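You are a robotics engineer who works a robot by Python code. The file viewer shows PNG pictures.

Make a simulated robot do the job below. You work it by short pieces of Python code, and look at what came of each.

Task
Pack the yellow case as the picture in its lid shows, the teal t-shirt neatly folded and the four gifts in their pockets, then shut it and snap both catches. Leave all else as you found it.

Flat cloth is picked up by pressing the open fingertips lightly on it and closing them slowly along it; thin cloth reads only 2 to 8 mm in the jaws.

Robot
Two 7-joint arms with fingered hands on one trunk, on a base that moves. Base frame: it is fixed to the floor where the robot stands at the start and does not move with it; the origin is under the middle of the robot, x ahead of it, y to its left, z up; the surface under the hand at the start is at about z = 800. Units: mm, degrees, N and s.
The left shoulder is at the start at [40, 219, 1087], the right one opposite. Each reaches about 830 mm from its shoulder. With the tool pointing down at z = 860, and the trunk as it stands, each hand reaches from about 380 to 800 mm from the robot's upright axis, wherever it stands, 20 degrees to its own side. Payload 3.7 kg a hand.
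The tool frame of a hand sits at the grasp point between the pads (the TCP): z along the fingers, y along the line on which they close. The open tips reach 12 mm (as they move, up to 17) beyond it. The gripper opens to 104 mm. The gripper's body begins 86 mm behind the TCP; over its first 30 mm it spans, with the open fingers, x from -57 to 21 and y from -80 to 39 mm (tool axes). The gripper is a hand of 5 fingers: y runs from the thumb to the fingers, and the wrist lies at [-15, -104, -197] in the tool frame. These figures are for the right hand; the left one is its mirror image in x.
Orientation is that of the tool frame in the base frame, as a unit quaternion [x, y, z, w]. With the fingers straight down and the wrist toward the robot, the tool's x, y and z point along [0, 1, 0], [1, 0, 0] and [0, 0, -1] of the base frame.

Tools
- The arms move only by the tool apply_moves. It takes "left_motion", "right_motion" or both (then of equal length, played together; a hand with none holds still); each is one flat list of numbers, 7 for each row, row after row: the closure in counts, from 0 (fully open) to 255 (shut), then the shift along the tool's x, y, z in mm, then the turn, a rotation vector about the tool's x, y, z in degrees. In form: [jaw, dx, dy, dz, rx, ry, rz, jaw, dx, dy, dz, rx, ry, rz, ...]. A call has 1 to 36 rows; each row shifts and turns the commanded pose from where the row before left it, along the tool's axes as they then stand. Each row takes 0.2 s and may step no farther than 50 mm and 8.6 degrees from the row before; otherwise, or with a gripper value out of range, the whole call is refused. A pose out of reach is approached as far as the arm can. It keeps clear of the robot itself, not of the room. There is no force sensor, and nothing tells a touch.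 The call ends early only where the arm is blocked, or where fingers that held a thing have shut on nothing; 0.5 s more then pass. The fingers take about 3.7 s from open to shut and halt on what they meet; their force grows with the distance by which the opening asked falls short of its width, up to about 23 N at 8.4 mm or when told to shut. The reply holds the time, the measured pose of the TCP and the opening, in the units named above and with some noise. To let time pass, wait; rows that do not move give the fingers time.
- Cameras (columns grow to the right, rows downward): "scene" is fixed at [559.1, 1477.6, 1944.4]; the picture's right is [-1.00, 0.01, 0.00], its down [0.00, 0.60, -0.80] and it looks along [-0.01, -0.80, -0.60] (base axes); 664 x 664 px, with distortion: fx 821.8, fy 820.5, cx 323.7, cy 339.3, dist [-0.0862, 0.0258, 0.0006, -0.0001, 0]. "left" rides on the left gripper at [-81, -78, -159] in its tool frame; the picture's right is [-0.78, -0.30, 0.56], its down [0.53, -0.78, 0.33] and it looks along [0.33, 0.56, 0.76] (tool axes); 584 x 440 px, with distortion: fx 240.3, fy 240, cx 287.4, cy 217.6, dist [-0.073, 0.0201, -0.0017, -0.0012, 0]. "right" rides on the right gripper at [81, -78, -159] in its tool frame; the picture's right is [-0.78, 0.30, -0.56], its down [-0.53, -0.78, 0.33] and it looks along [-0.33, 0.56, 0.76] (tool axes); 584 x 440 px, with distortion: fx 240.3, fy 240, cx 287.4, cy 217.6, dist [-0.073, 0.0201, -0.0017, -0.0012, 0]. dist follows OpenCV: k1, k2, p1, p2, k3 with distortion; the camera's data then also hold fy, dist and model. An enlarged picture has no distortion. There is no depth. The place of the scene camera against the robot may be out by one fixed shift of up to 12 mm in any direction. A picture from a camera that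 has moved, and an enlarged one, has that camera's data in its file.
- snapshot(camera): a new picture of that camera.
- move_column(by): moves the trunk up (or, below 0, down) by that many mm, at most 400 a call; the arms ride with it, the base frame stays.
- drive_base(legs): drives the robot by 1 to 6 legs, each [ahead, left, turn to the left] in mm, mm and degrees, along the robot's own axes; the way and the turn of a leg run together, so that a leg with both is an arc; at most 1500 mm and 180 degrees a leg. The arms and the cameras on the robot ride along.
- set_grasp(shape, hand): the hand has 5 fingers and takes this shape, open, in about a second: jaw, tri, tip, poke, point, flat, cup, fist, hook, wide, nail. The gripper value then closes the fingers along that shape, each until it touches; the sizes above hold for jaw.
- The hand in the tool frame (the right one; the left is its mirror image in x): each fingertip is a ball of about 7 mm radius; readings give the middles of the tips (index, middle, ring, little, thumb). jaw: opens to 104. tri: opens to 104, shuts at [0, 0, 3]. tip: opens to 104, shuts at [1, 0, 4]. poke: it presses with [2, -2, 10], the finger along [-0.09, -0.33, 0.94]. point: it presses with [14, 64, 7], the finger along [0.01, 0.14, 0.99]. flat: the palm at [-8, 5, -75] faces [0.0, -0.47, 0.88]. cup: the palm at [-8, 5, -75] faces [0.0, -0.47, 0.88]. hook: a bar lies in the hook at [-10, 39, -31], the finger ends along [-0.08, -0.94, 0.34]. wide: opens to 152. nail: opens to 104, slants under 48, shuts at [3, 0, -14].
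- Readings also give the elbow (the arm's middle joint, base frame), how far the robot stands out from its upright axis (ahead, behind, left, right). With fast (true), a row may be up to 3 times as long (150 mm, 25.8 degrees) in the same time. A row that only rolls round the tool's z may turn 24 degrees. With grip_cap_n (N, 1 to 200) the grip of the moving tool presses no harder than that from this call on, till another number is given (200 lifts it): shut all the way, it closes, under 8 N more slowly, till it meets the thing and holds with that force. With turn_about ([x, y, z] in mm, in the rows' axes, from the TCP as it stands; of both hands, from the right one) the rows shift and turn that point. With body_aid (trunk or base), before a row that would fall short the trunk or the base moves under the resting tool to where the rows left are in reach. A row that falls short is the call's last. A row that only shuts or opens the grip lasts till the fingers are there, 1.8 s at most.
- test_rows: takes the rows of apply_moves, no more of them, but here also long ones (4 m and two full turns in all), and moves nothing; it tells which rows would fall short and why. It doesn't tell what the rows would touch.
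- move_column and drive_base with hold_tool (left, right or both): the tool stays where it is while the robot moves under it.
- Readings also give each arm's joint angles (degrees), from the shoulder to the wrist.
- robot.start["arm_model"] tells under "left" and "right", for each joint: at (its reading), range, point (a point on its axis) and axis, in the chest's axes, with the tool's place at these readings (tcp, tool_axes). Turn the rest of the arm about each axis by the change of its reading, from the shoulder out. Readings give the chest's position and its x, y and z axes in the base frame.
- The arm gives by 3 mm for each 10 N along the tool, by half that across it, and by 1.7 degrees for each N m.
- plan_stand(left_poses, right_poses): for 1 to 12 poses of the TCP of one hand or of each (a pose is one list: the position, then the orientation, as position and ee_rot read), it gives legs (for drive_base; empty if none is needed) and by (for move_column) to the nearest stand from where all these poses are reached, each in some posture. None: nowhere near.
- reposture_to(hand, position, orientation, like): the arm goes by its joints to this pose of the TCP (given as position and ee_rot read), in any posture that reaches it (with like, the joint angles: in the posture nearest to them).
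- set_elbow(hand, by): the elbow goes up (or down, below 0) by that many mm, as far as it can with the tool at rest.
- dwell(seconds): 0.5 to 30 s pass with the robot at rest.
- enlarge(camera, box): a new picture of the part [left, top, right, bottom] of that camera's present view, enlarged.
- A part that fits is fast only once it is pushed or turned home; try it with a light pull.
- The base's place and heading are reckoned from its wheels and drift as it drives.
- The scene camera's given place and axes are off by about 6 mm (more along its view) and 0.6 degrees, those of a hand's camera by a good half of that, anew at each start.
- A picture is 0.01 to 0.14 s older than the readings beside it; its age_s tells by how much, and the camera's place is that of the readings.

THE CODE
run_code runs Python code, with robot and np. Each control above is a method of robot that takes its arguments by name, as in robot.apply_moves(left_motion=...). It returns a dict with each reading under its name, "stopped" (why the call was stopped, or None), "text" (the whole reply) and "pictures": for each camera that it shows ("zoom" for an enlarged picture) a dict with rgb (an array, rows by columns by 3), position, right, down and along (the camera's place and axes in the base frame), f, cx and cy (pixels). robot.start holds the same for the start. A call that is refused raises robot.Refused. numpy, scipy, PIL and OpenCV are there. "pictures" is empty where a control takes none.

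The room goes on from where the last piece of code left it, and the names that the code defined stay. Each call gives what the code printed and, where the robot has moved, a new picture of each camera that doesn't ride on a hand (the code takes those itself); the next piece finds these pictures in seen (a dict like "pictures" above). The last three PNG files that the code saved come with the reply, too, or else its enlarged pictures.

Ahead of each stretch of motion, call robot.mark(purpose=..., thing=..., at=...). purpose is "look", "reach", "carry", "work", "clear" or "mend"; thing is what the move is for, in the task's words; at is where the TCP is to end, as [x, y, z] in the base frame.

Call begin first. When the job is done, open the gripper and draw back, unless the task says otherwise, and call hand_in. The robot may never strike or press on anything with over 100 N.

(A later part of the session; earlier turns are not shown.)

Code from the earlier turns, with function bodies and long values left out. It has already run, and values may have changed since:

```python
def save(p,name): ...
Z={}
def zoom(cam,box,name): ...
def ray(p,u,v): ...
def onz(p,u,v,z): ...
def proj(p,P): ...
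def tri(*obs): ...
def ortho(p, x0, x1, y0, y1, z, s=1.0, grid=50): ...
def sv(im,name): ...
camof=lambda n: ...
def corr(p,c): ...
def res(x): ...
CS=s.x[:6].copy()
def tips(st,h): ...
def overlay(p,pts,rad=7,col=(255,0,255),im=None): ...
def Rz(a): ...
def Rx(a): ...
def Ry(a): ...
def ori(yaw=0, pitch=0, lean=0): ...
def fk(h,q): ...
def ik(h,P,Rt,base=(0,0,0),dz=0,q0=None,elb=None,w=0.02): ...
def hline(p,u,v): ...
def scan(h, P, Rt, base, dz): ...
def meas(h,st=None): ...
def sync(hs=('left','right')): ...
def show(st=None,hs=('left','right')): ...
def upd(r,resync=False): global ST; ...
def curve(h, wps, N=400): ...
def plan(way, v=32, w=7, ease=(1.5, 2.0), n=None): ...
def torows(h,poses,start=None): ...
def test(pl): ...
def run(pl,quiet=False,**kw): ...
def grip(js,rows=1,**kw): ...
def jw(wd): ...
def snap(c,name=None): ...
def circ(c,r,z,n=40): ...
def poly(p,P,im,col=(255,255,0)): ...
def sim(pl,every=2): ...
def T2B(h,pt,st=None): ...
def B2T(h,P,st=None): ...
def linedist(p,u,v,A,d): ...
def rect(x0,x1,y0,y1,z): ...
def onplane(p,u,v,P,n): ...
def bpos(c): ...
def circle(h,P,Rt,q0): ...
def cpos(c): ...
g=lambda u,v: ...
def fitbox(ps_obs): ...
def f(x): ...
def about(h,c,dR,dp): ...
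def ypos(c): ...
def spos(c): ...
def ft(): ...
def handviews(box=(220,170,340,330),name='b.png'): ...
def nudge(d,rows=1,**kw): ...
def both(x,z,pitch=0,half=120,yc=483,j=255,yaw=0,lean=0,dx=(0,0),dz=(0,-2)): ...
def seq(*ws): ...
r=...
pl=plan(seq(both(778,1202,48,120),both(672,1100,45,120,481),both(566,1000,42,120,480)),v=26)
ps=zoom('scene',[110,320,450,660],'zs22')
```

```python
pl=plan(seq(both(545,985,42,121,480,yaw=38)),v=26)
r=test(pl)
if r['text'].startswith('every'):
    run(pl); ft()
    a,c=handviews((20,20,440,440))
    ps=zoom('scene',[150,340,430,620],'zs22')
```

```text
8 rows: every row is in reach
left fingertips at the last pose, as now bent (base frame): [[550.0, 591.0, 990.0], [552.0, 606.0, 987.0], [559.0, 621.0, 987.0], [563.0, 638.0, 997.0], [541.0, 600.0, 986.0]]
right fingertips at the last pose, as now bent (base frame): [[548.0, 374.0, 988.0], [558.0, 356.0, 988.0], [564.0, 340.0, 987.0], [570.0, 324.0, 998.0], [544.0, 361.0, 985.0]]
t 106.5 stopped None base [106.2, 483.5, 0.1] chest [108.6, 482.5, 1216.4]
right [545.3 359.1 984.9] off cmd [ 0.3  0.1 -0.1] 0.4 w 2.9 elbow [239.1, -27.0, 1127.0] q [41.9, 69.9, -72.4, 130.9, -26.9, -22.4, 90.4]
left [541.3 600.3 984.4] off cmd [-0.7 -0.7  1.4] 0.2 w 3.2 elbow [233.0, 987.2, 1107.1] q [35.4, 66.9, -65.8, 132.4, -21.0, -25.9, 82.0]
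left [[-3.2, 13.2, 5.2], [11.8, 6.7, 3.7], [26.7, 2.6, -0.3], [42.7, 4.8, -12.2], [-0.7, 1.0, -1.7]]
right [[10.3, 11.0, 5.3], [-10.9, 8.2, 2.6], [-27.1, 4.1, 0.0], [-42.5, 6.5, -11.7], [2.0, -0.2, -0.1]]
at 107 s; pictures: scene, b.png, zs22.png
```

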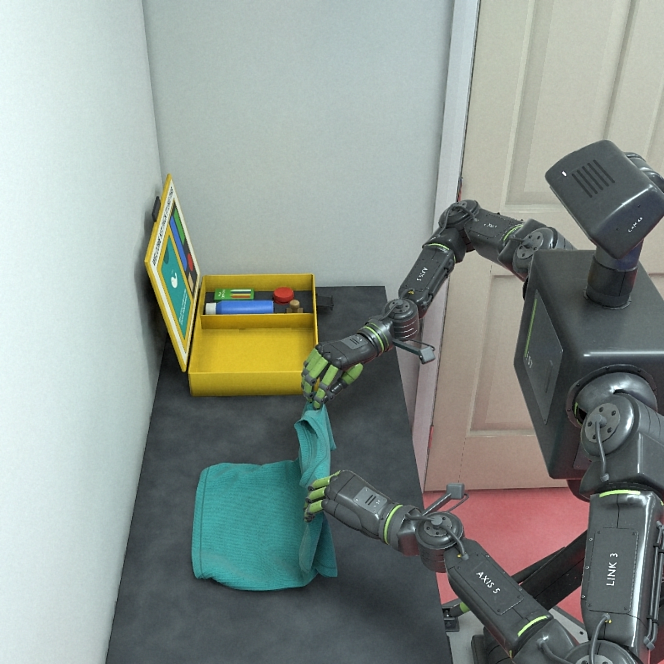

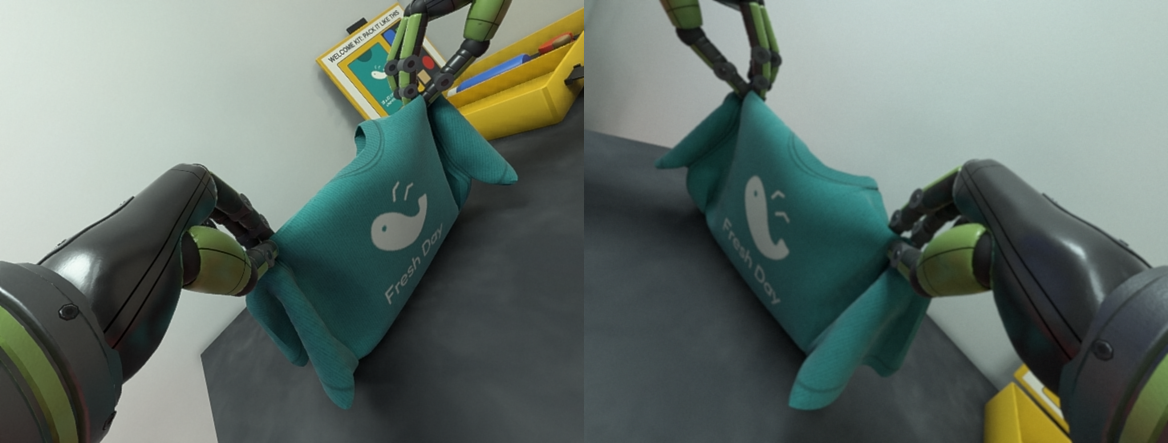

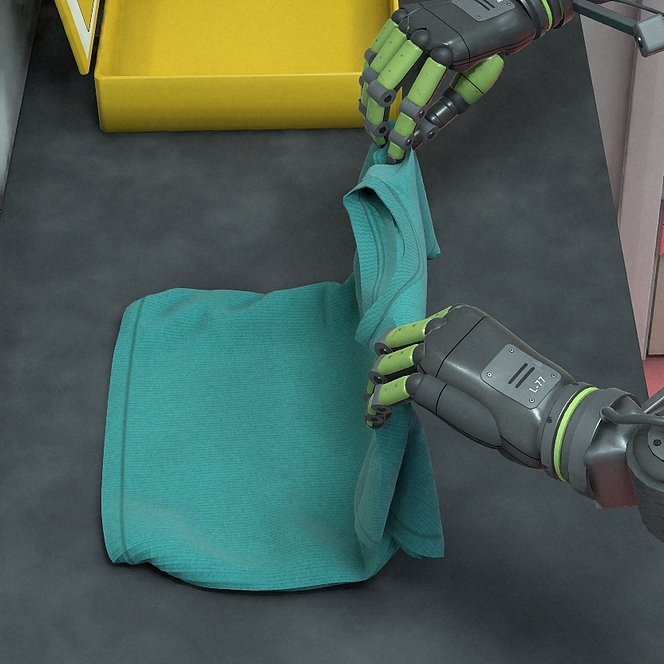

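```python
pl=plan(seq(both(452,900,50,121,479,yaw=45),both(366,834,55,121,478,yaw=45)),v=22)
r=test(pl)
if r['text'].startswith('every'):
    run(pl); ft()
    a,c=handviews((20,20,440,440))
    ps=zoom('scene',[160,370,460,664],'zs22')
```

```text
13 rows: every row is in reach
left fingertips at the last pose, as now bent (base frame): [[369.0, 589.0, 841.0], [374.0, 603.0, 836.0], [382.0, 617.0, 836.0], [387.0, 634.0, 844.0], [362.0, 598.0, 835.0]]
right fingertips at the last pose, as now bent (base frame): [[367.0, 372.0, 840.0], [379.0, 354.0, 839.0], [387.0, 340.0, 836.0], [393.0, 323.0, 845.0], [365.0, 358.0, 833.0]]
t 111.1 stopped None base [106.2, 483.5, 0.1] chest [106.6, 482.5, 1215.5]
right [366.9 357.1 833.7] off cmd [ 0.9  0.1 -0.3] 0.4 w 2.9 elbow [151.1, -15.1, 1063.0] q [-1.8, 64.6, -73.1, 113.4, -126.3, -47.1, 152.5]
left [362.9 599.2 833.2] off cmd [-0.1  0.2  1.2] 0.3 w 2.9 elbow [118.8, 969.9, 1047.8] q [-11.6, 60.9, -62.0, 114.2, -129.5, -42.7, 152.5]
left [[-3.2, 13.2, 5.2], [11.8, 6.7, 3.7], [26.7, 2.6, -0.3], [42.7, 4.8, -12.2], [-0.7, 1.0, -1.7]]
right [[10.3, 11.0, 5.3], [-10.9, 8.2, 2.6], [-27.1, 4.1, 0.0], [-43.8, 5.6, -12.0], [2.0, -0.2, -0.1]]
at 111 s; pictures: scene, b.png, zs22.png
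```

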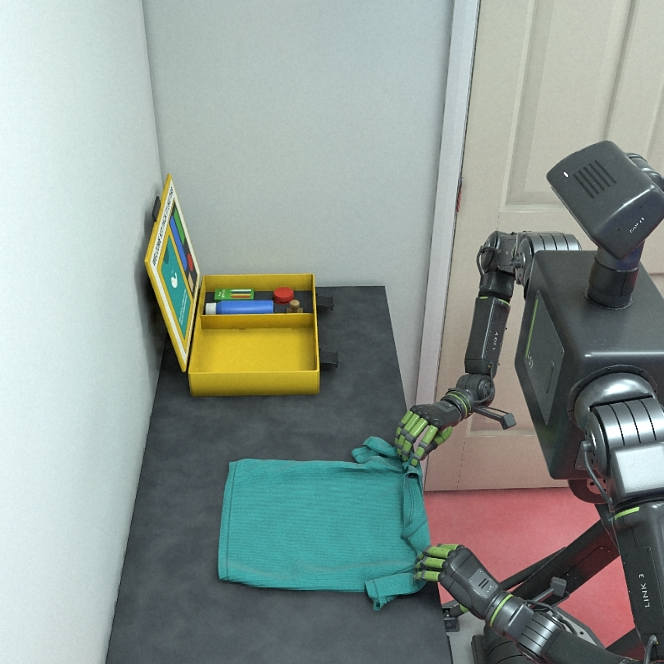

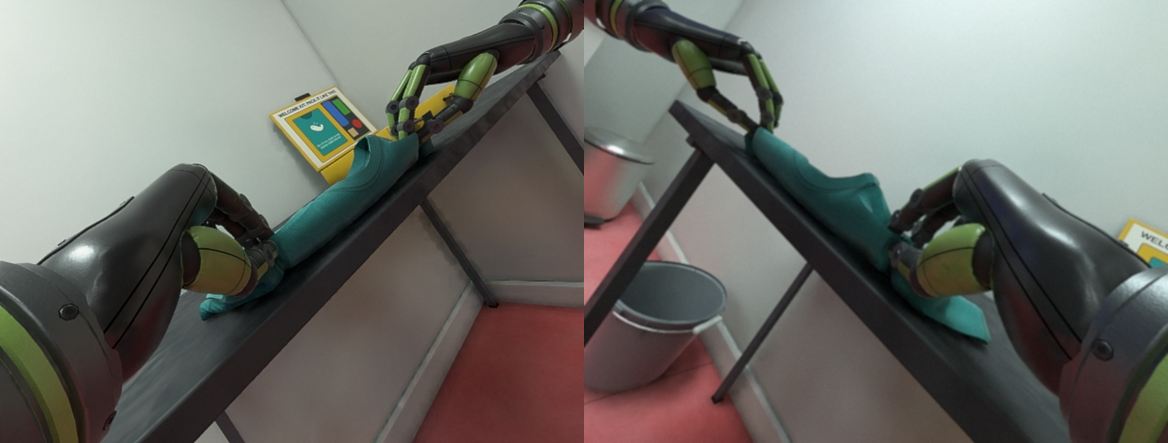

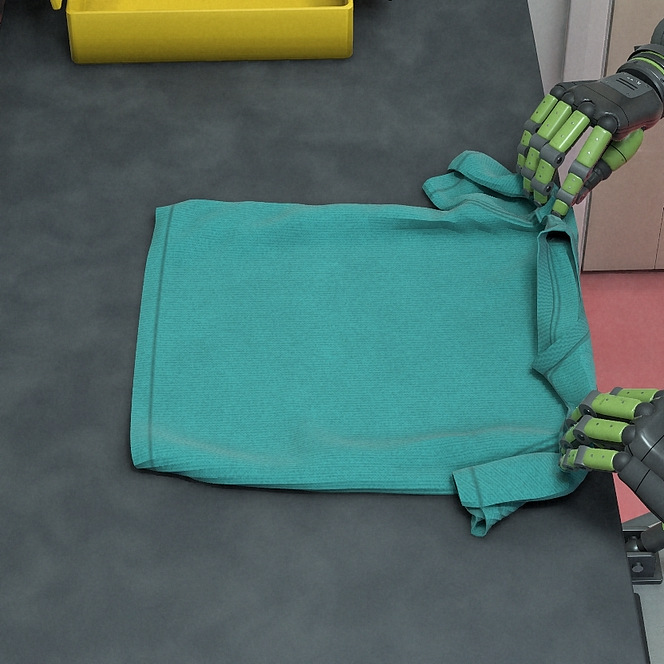

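```python
def top(name='a.png',box=(160,370,460,664),z=808,rng=(300,830,200,780),s=1.6):
    p=corr(robot.enlarge(camera='scene',box=list(box))['pictures']['zoom'],CS); Z['last']=p
    im=ortho(p,*rng,z,s,50); sv(im,name); return p
top()
p=zoom('scene',[350,425,460,615],'zs24')
```

```text
at 111 s; pictures: a.png, zs24.png
```

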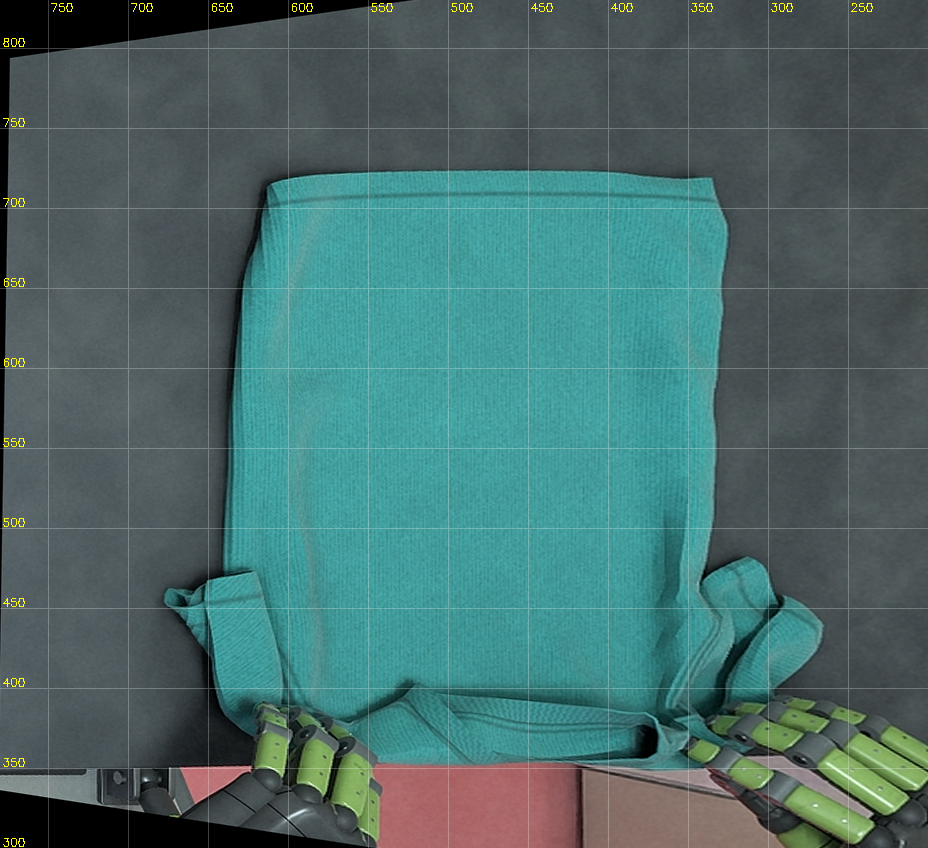

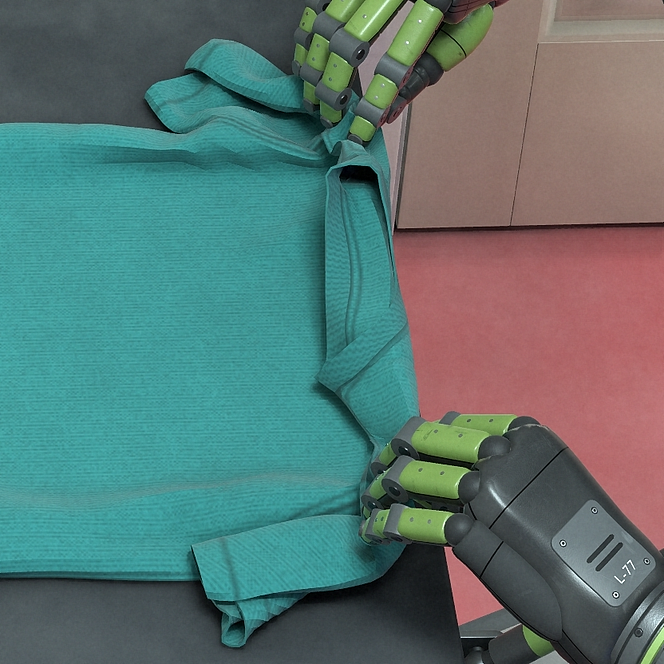

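```python
robot.mark(purpose='clear',thing='teal t-shirt',at=[335,315,870])
pl=plan(seq(both(360,834,60,123,478,yaw=47,j=190),both(345,838,60,138,478,yaw=47,j=180),both(330,880,45,170,478,yaw=45,j=175)),v=[4,10,22],w=4)
r=test(pl)
if r['text'].startswith('every'):
    run(pl)
    top(); p=zoom('scene',[340,410,480,630],'zs24')
```

```text
10 rows: every row is in reach
left fingertips at the last pose, as now bent (base frame): [[333.0, 637.0, 885.0], [338.0, 651.0, 881.0], [346.0, 666.0, 881.0], [352.0, 682.0, 891.0], [326.0, 647.0, 881.0]]
right fingertips at the last pose, as now bent (base frame): [[331.0, 323.0, 884.0], [343.0, 306.0, 884.0], [351.0, 291.0, 882.0], [358.0, 275.0, 892.0], [329.0, 310.0, 879.0]]
t 113.5 stopped None base [106.2, 483.5, 0.1] chest [106.4, 482.5, 1215.5]
right [330.6 307.9 880.1] off cmd [ 0.6 -0.1  0.1] 0.2 w 33.1 elbow [149.8, -50.0, 1163.1] q [-6.0, 83.9, -73.8, 129.4, -117.0, -45.5, 146.3]
left [326.6 648.2 879.7] off cmd [-0.4  0.2  1.7] 0.1 w 34.2 elbow [131.0, 1012.0, 1149.0] q [-18.8, 80.9, -61.0, 130.5, -115.7, -43.3, 142.8]
at 114 s; pictures: scene, a.png, zs24.png
```

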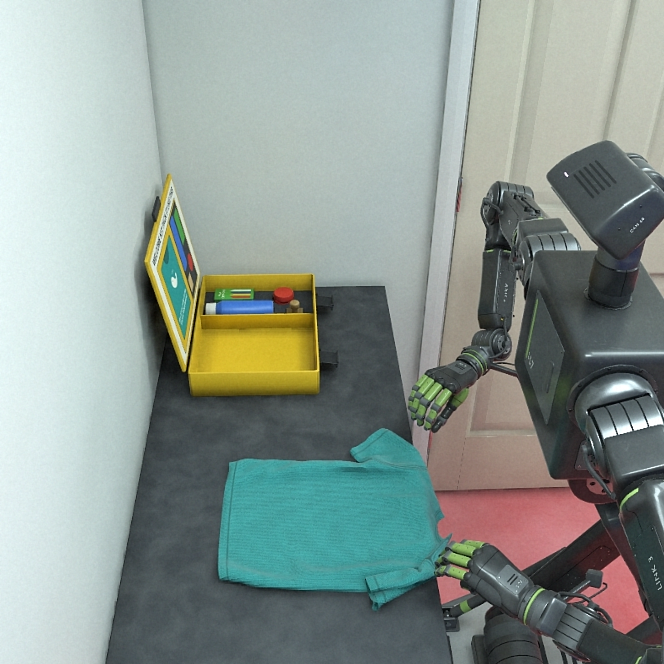

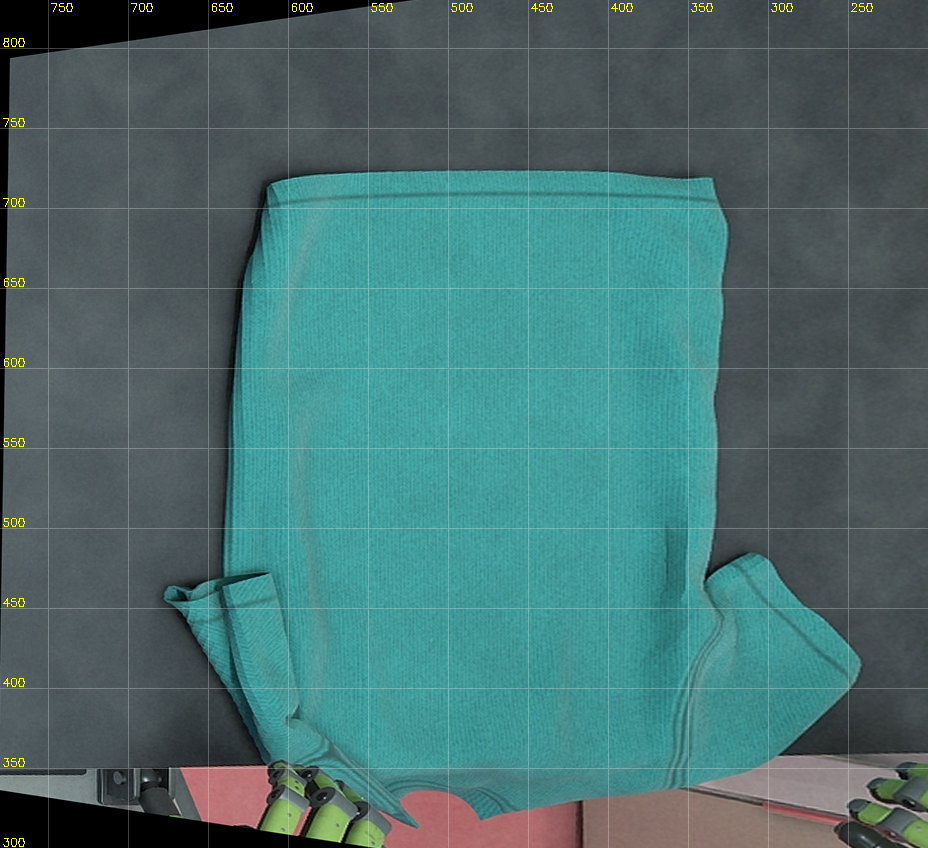

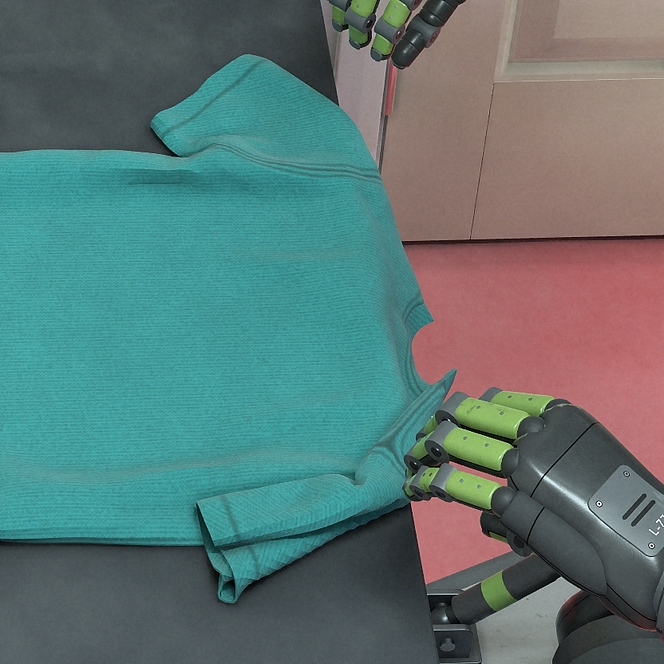

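```python
a=zoom('scene',[210,545,290,605],'zs25'); b=zoom('scene',[220,440,290,495],'zs26')
a,c=handviews((60,60,400,420))
```

```text
at 114 s; pictures: zs25.png, zs26.png, b.png
```

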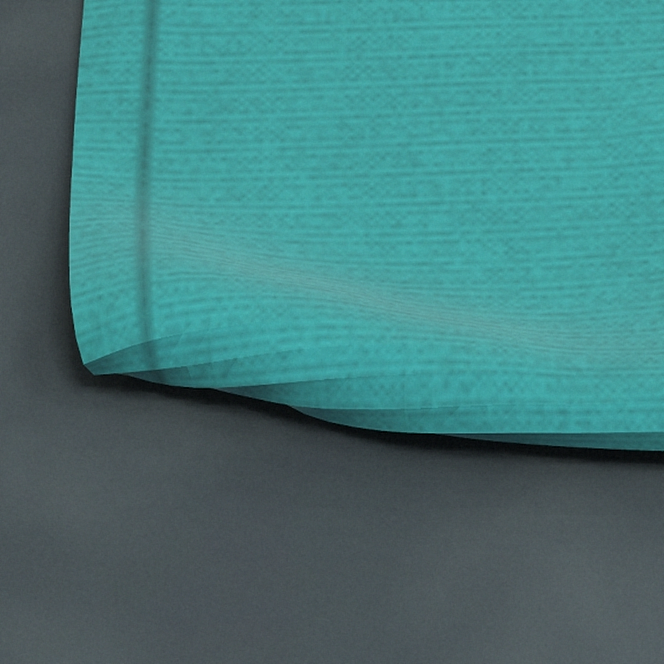

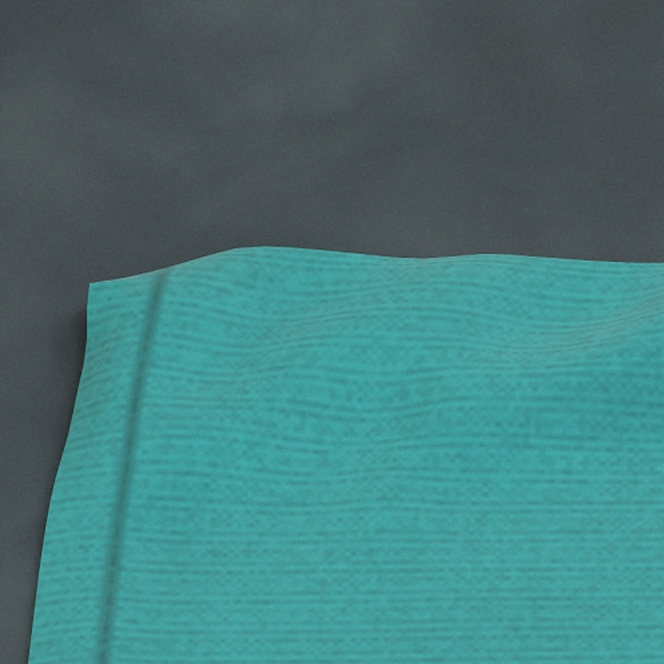

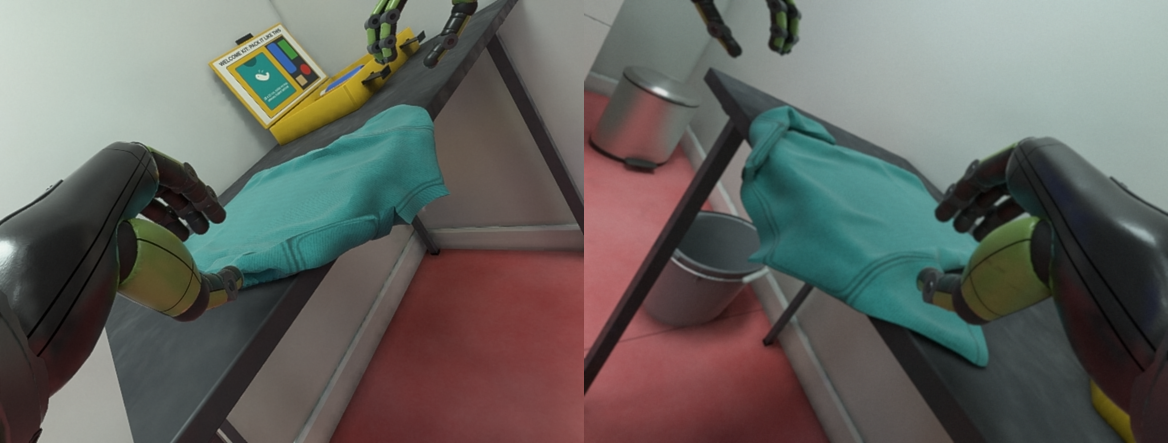

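```python
robot.mark(purpose='reach',thing='teal t-shirt',at=[698,368,816])
pl=plan({'right':[([440,325,935],ori(33,30,0),170),([620,360,900],ori(16,7,0),165),([698,368,840],ori(11,0,0),165)],
         'left':[([440,628,935],ori(-31,30,0),170),([620,585,900],ori(-14,7,0),165),([697,574,838],ori(-9,0,0),165)]},v=38)
r=test(pl)
if r['text'].startswith('every'):
    run(pl)
    a,c=handviews((150,120,380,380))
    sv(np.hstack([ortho(a,640,780,500,660,808,3.5,20),ortho(c,640,780,290,450,808,3.5,20)]),'a.png')
```

```text
13 rows: left hand would fall short: row 3, 4 (row 3: joint 4 at its end (1 is at the shoulder); short by 11.0 mm and 2.0 degrees; another posture of the arm reaches the last pose; with body_aid the robot looks for a place from which the rows are in reach)
right hand would fall short: row 4 (row 4: joint 4 at its end (1 is at the shoulder); short by 22.0 mm and 4.0 degrees; another posture of the arm reaches the last pose; with body_aid the robot looks for a place from which the rows are in reach)
left fingertips at the last pose, as now bent (base frame): [[718.0, 564.0, 837.0], [721.0, 581.0, 836.0], [724.0, 598.0, 840.0], [729.0, 612.0, 852.0], [673.0, 578.0, 837.0]]
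right fingertips at the last pose, as now bent (base frame): [[720.0, 378.0, 836.0], [724.0, 362.0, 836.0], [726.0, 346.0, 840.0], [732.0, 331.0, 852.0], [675.0, 363.0, 837.0]]
at 114 s; pictures: scene
```

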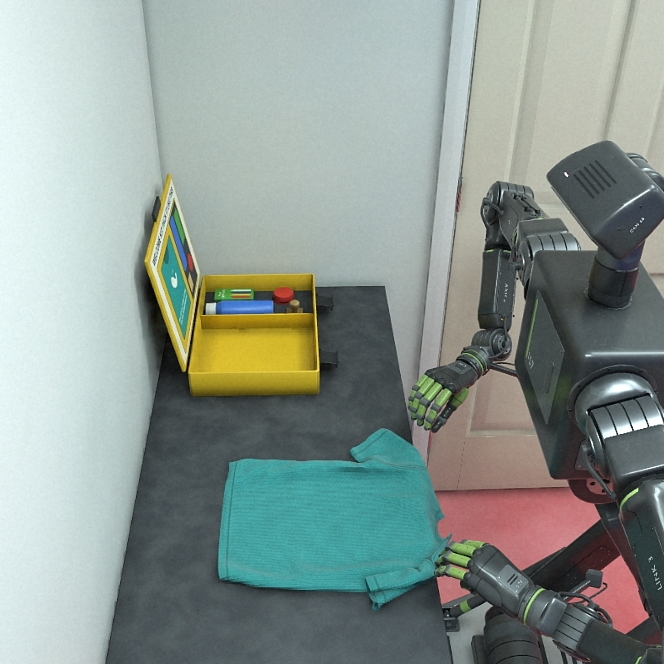

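```python
pl=plan({'right':[([470,315,893],ori(38,45,0),170),([620,352,885],ori(20,18,0),165),([698,368,840],ori(11,0,0),165)],
         'left':[([470,638,893],ori(-36,45,0),170),([620,595,885],ori(-18,18,0),165),([697,574,838],ori(-9,0,0),165)]},v=38)
r=test(pl)
if r['text'].startswith('every'):
    run(pl)
    a,c=handviews((150,120,380,380))
    sv(np.hstack([ortho(a,640,780,500,660,808,3.5,20),ortho(c,640,780,290,450,808,3.5,20)]),'a.png')
```

```text
14 rows: every row is in reach
left fingertips at the last pose, as now bent (base frame): [[718.0, 564.0, 837.0], [721.0, 581.0, 836.0], [724.0, 598.0, 840.0], [729.0, 612.0, 852.0], [673.0, 578.0, 837.0]]
right fingertips at the last pose, as now bent (base frame): [[720.0, 378.0, 836.0], [724.0, 361.0, 836.0], [726.0, 345.0, 840.0], [732.0, 330.0, 852.0], [675.0, 363.0, 837.0]]
t 118.3 stopped None base [106.2, 483.5, 0.1] chest [111.0, 482.5, 1216.3]
right [698.6 368.  839. ] off cmd [ 0.6  0.  -1. ] 0.2 w 36.5 elbow [405.9, 118.1, 1101.1] q [65.3, 31.2, -85.4, 82.2, 40.2, -53.2, 54.0]
left [696.8 573.9 839.3] off cmd [-0.2 -0.1  1.3] 0.3 w 37.4 elbow [399.1, 824.1, 1069.0] q [58.8, 25.8, -75.2, 80.9, 33.8, -60.0, 51.8]
at 118 s; pictures: scene, b.png, a.png
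```

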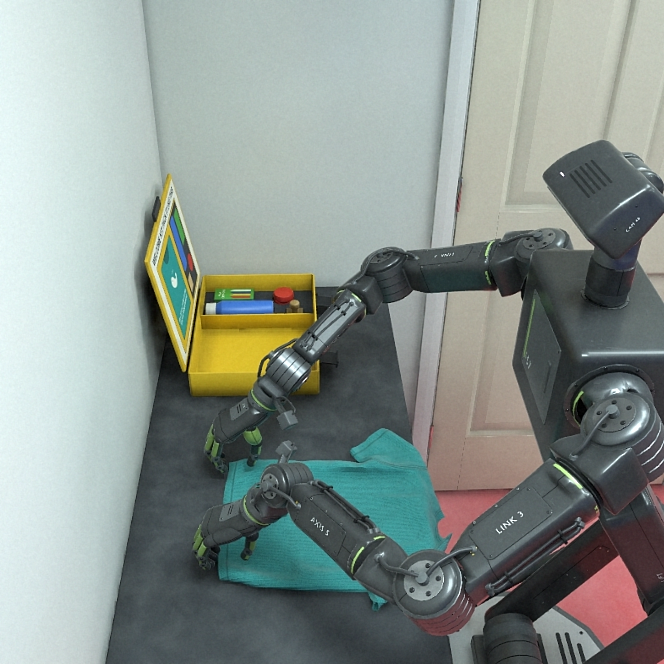

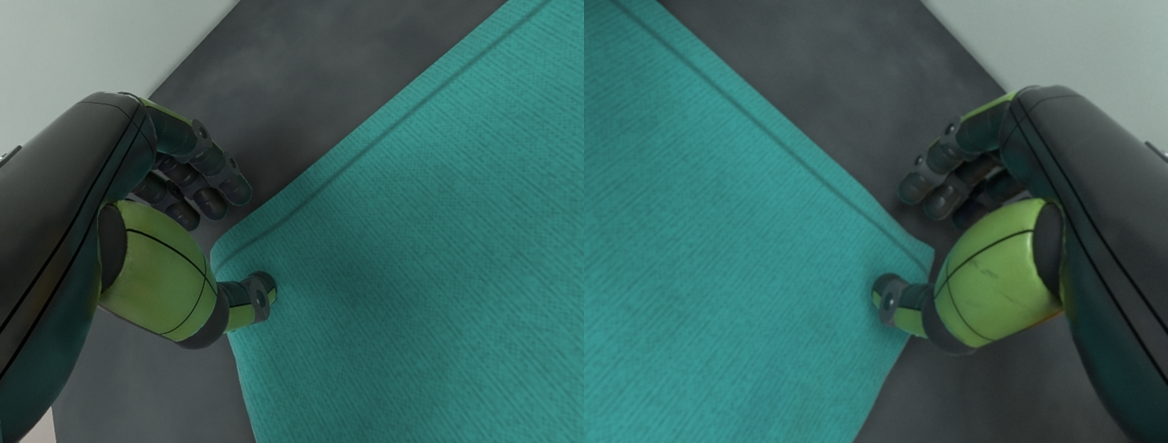

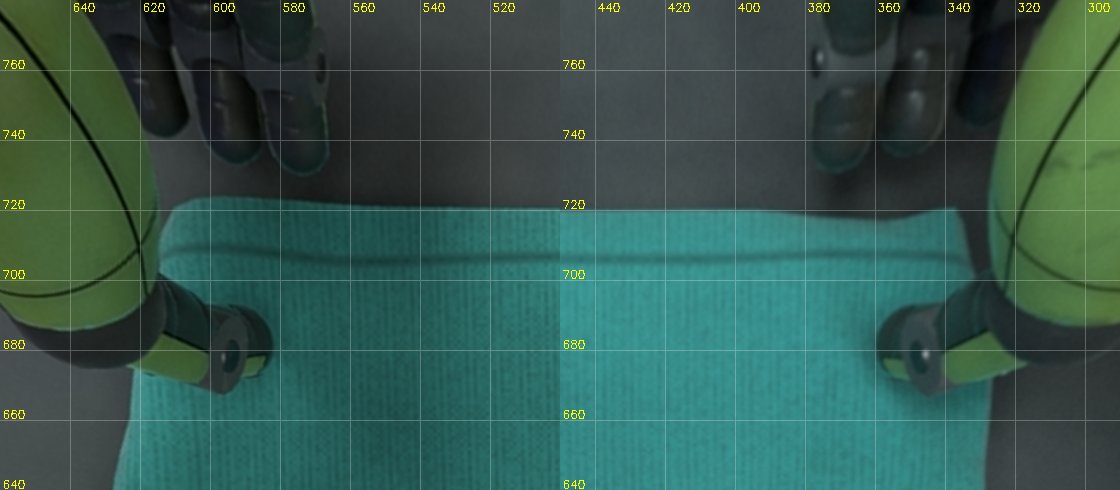

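```python
run(plan({'right':[([696,374,815.3],ori(11,0,0),165)],'left':[([697.5,567,812.7],ori(-9,0,0),165)]},v=9,ease=(1,2.5))); ft()
```

```text
t 119.7 stopped None base [106.2, 483.5, 0.1] chest [110.4, 482.4, 1216.3]
right [697.2 373.5 816.1] off cmd [ 1.2 -0.5  0.8] 0.2 w 36.8 elbow [405.0, 127.2, 1088.1] q [63.0, 29.3, -85.6, 79.2, 38.0, -51.2, 54.6]
left [697.6 567.3 815.5] off cmd [0.1 0.3 2.8] 0.4 w 38.0 elbow [398.0, 813.0, 1058.0] q [56.8, 23.6, -75.6, 77.1, 31.7, -57.4, 52.0]
left [[-6.3, 25.0, 3.9], [10.5, 24.5, 3.8], [28.1, 26.2, 0.6], [42.8, 27.8, -11.8], [-0.2, -26.6, 1.7]]
right [[6.2, 25.1, 3.9], [-11.5, 26.0, 4.2], [-27.8, 25.8, 0.0], [-43.2, 27.3, -12.3], [-0.8, -25.9, 3.3]]
at 120 s; pictures: scene
```

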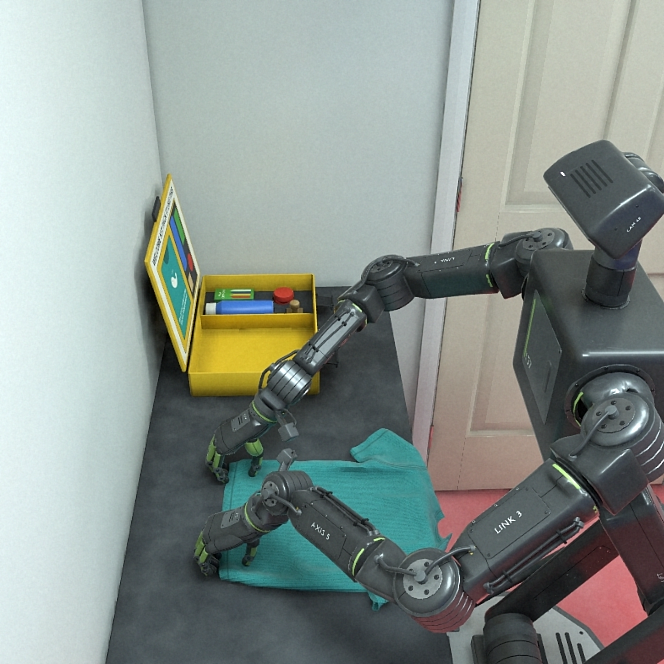

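```python
robot.mark(purpose='work',thing='teal t-shirt',at=[738,372,820])
grip({'right':255,'left':255},rows=5,grip_cap_n=200); ft()
run(plan({'right':[([703,372,858],ori(8,0,0),255)],'left':[([703,569,856],ori(-6,0,0),255)]},v=14))
a,c=handviews((150,120,380,380))
p=zoom('scene',[180,410,400,630],'zs27')
```

```text
t 121.4 stopped None base [106.2, 483.5, 0.1] chest [110.9, 482.4, 1216.2]
right [697.4 373.5 815.1] off cmd [ 1.4 -0.5 -0.2] 0.2 w 10.1 elbow [403.9, 126.9, 1088.0] q [62.9, 29.4, -85.7, 79.3, 37.7, -51.1, 54.8]
left [697.3 567.3 814.7] off cmd [-0.2  0.3  2. ] 0.3 w 9.6 elbow [396.9, 812.9, 1057.9] q [56.8, 23.7, -75.7, 77.2, 31.6, -57.3, 52.1]
left [[-6.9, 13.2, 4.0], [11.0, 11.0, 3.2], [28.3, 8.1, 0.9], [43.3, 10.9, -11.7], [-3.2, -1.8, -0.8]]
right [[7.3, 12.2, 3.0], [-10.9, 12.5, 3.4], [-27.6, 7.3, -0.2], [-43.0, 9.9, -12.0], [2.6, -1.6, -1.2]]
t 123.1 stopped None base [106.2, 483.5, 0.1] chest [111.1, 482.4, 1216.7]
right [704.4 371.2 857.7] off cmd [ 1.4 -0.8 -0.3] 0.0 w 2.6 elbow [411.9, 123.1, 1108.8] q [67.2, 30.3, -84.9, 82.5, 40.6, -57.0, 56.6]
left [702.9 569.2 857.7] off cmd [-0.1  0.2  1.7] 0.1 w 4.1 elbow [406.0, 818.0, 1076.9] q [60.7, 24.5, -74.8, 80.9, 34.0, -63.7, 54.4]
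at 124 s; pictures: scene, b.png, zs27.png
```

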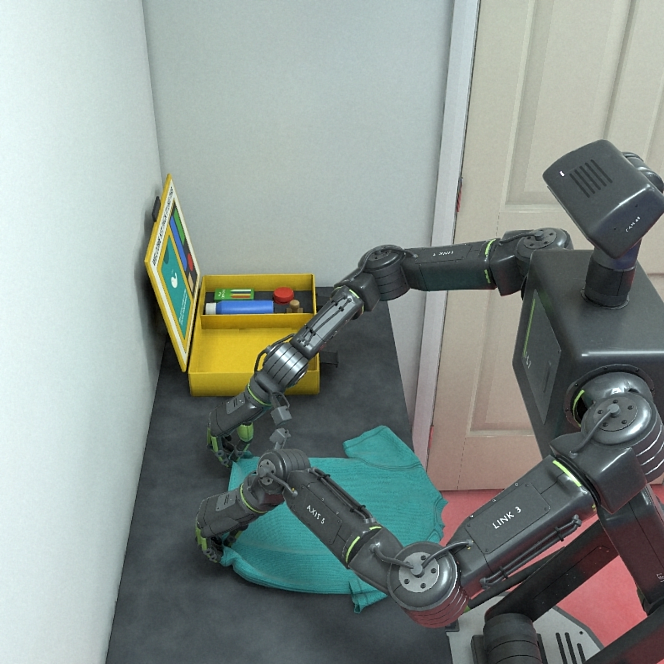

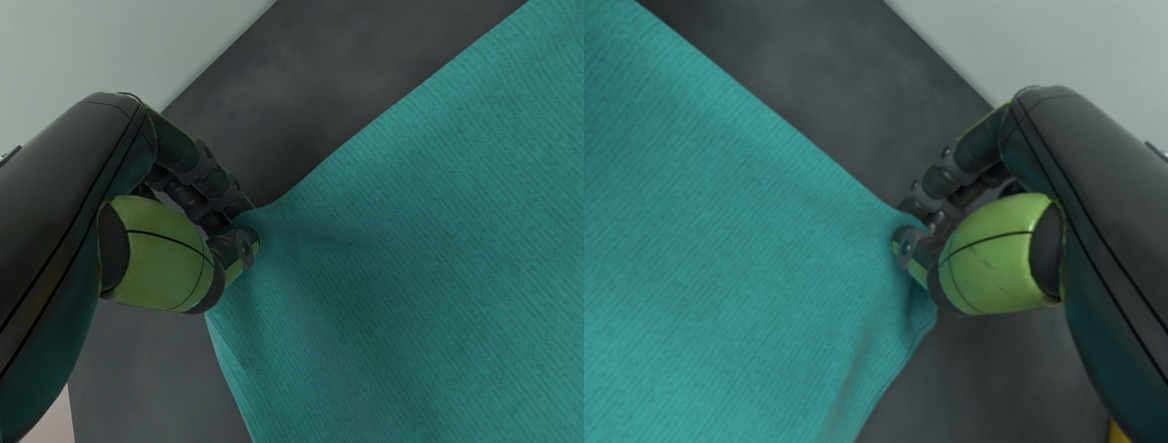

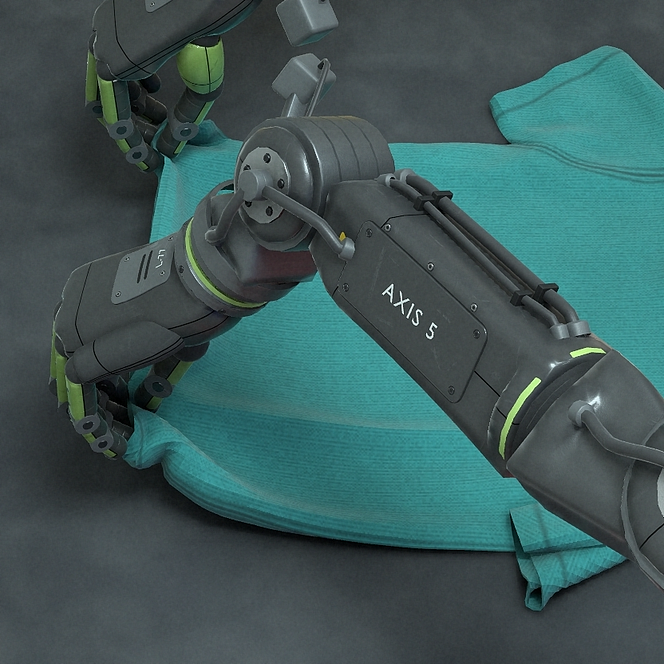

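```python
a=zoom('scene',[200,530,290,605],'zs28'); b=zoom('scene',[205,425,285,490],'zs29'); c=zoom('scene',[330,415,460,630],'zs30')
```

```text
at 124 s; pictures: zs28.png, zs29.png, zs30.png
```

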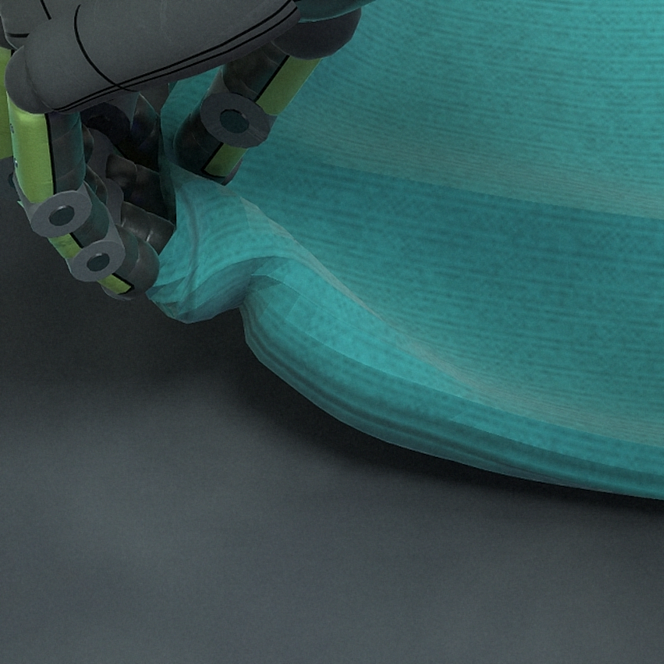

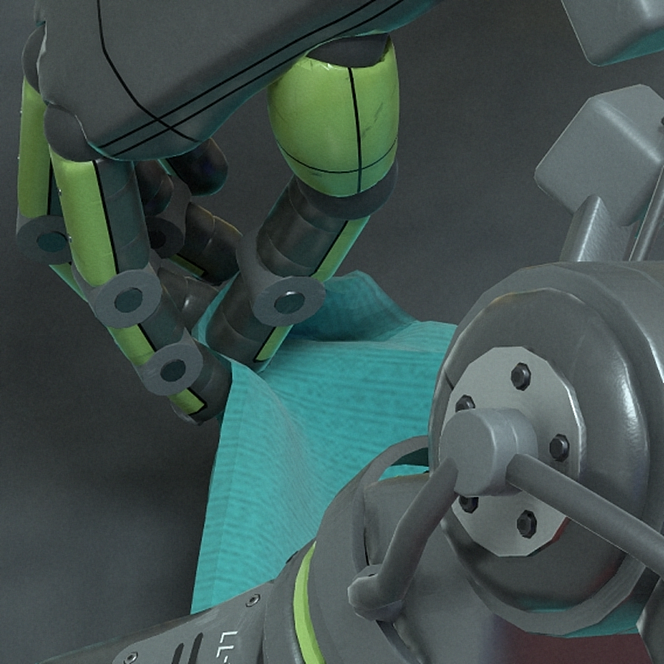

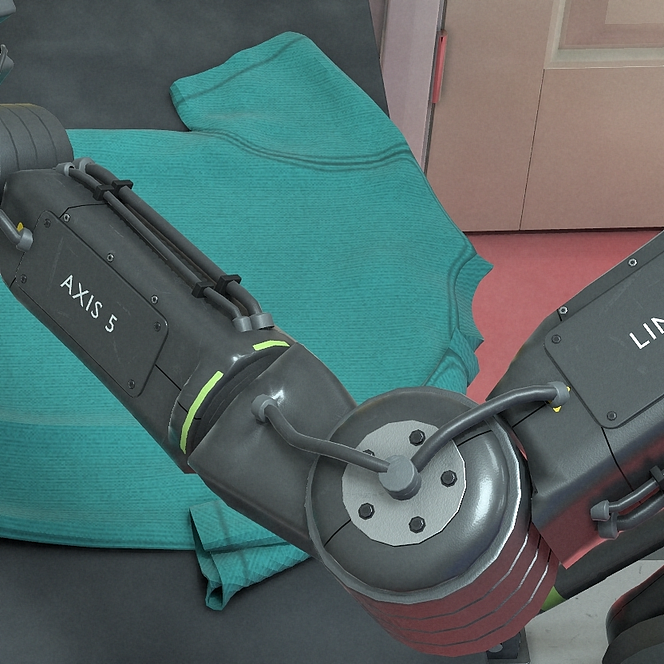

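```python
run(plan({'right':[([742,370,826],ori(4,0,0),255)],'left':[([741,571,824],ori(-2,0,0),255)]},v=12))
robot.mark(purpose='clear',thing='teal t-shirt',at=[750,365,880])
run(plan({'right':[([747,369,828],ori(4,0,0),180),([750,360,875],ori(8,0,0),165)],'left':[([746,572,826],ori(-2,0,0),180),([748,590,875],ori(-10,0,0),165)]},v=[2.5,18]))
top()
a,c=handviews((60,60,400,420))
```

```text
t 126.0 stopped None base [106.2, 483.5, 0.1] chest [111.4, 482.4, 1216.8]
right [743.1 369.7 825.4] off cmd [ 1.1 -0.3 -0.6] 0.3 w 0.0 elbow [422.0, 159.0, 1093.8] q [65.4, 23.2, -84.2, 67.0, 40.1, -51.8, 54.7]
left [740.9 571.3 825.3] off cmd [-0.1  0.3  1.3] 0.2 w 4.1 elbow [415.0, 782.2, 1069.0] q [60.1, 17.8, -74.3, 65.3, 32.5, -57.6, 53.2]
t 128.2 stopped None base [106.2, 483.5, 0.1] chest [111.5, 482.5, 1216.8]
right [751.1 359.  874.1] off cmd [ 1.1 -1.  -0.9] 0.2 w 36.5 elbow [423.9, 141.9, 1117.0] q [69.5, 26.4, -82.0, 70.3, 46.9, -54.2, 46.3]
left [748.1 590.  876.5] off cmd [0.1 0.  1.5] 0.2 w 36.2 elbow [418.1, 809.0, 1092.0] q [64.2, 22.8, -71.9, 69.8, 42.1, -58.2, 40.3]
at 128 s; pictures: scene, a.png, b.png
```

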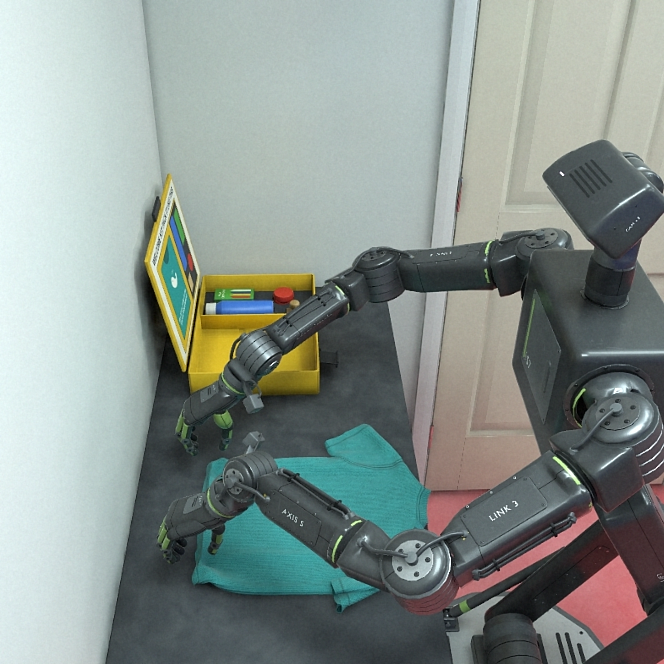

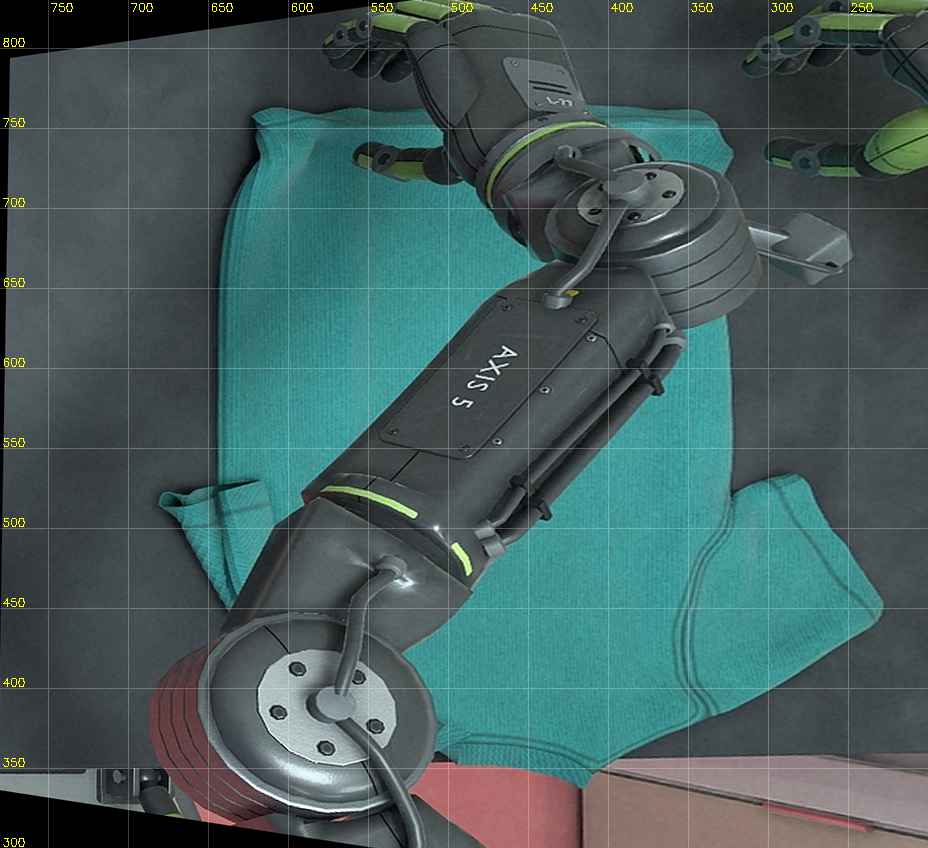

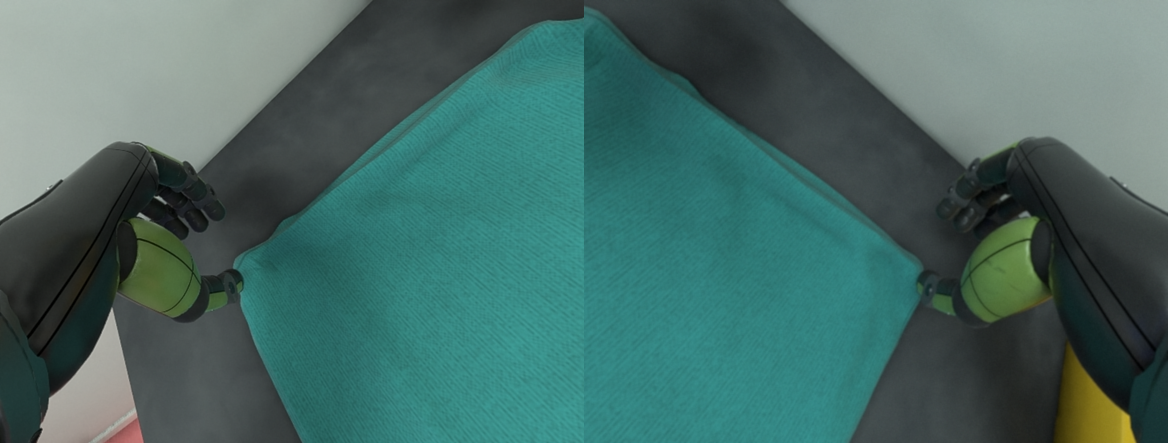

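```python
a=zoom('scene',[180,545,250,605],'zs28'); b=zoom('scene',[190,435,250,495],'zs29')
a,c=handviews((100,80,300,300))
```

```text
at 128 s; pictures: zs28.png, zs29.png, b.png
```

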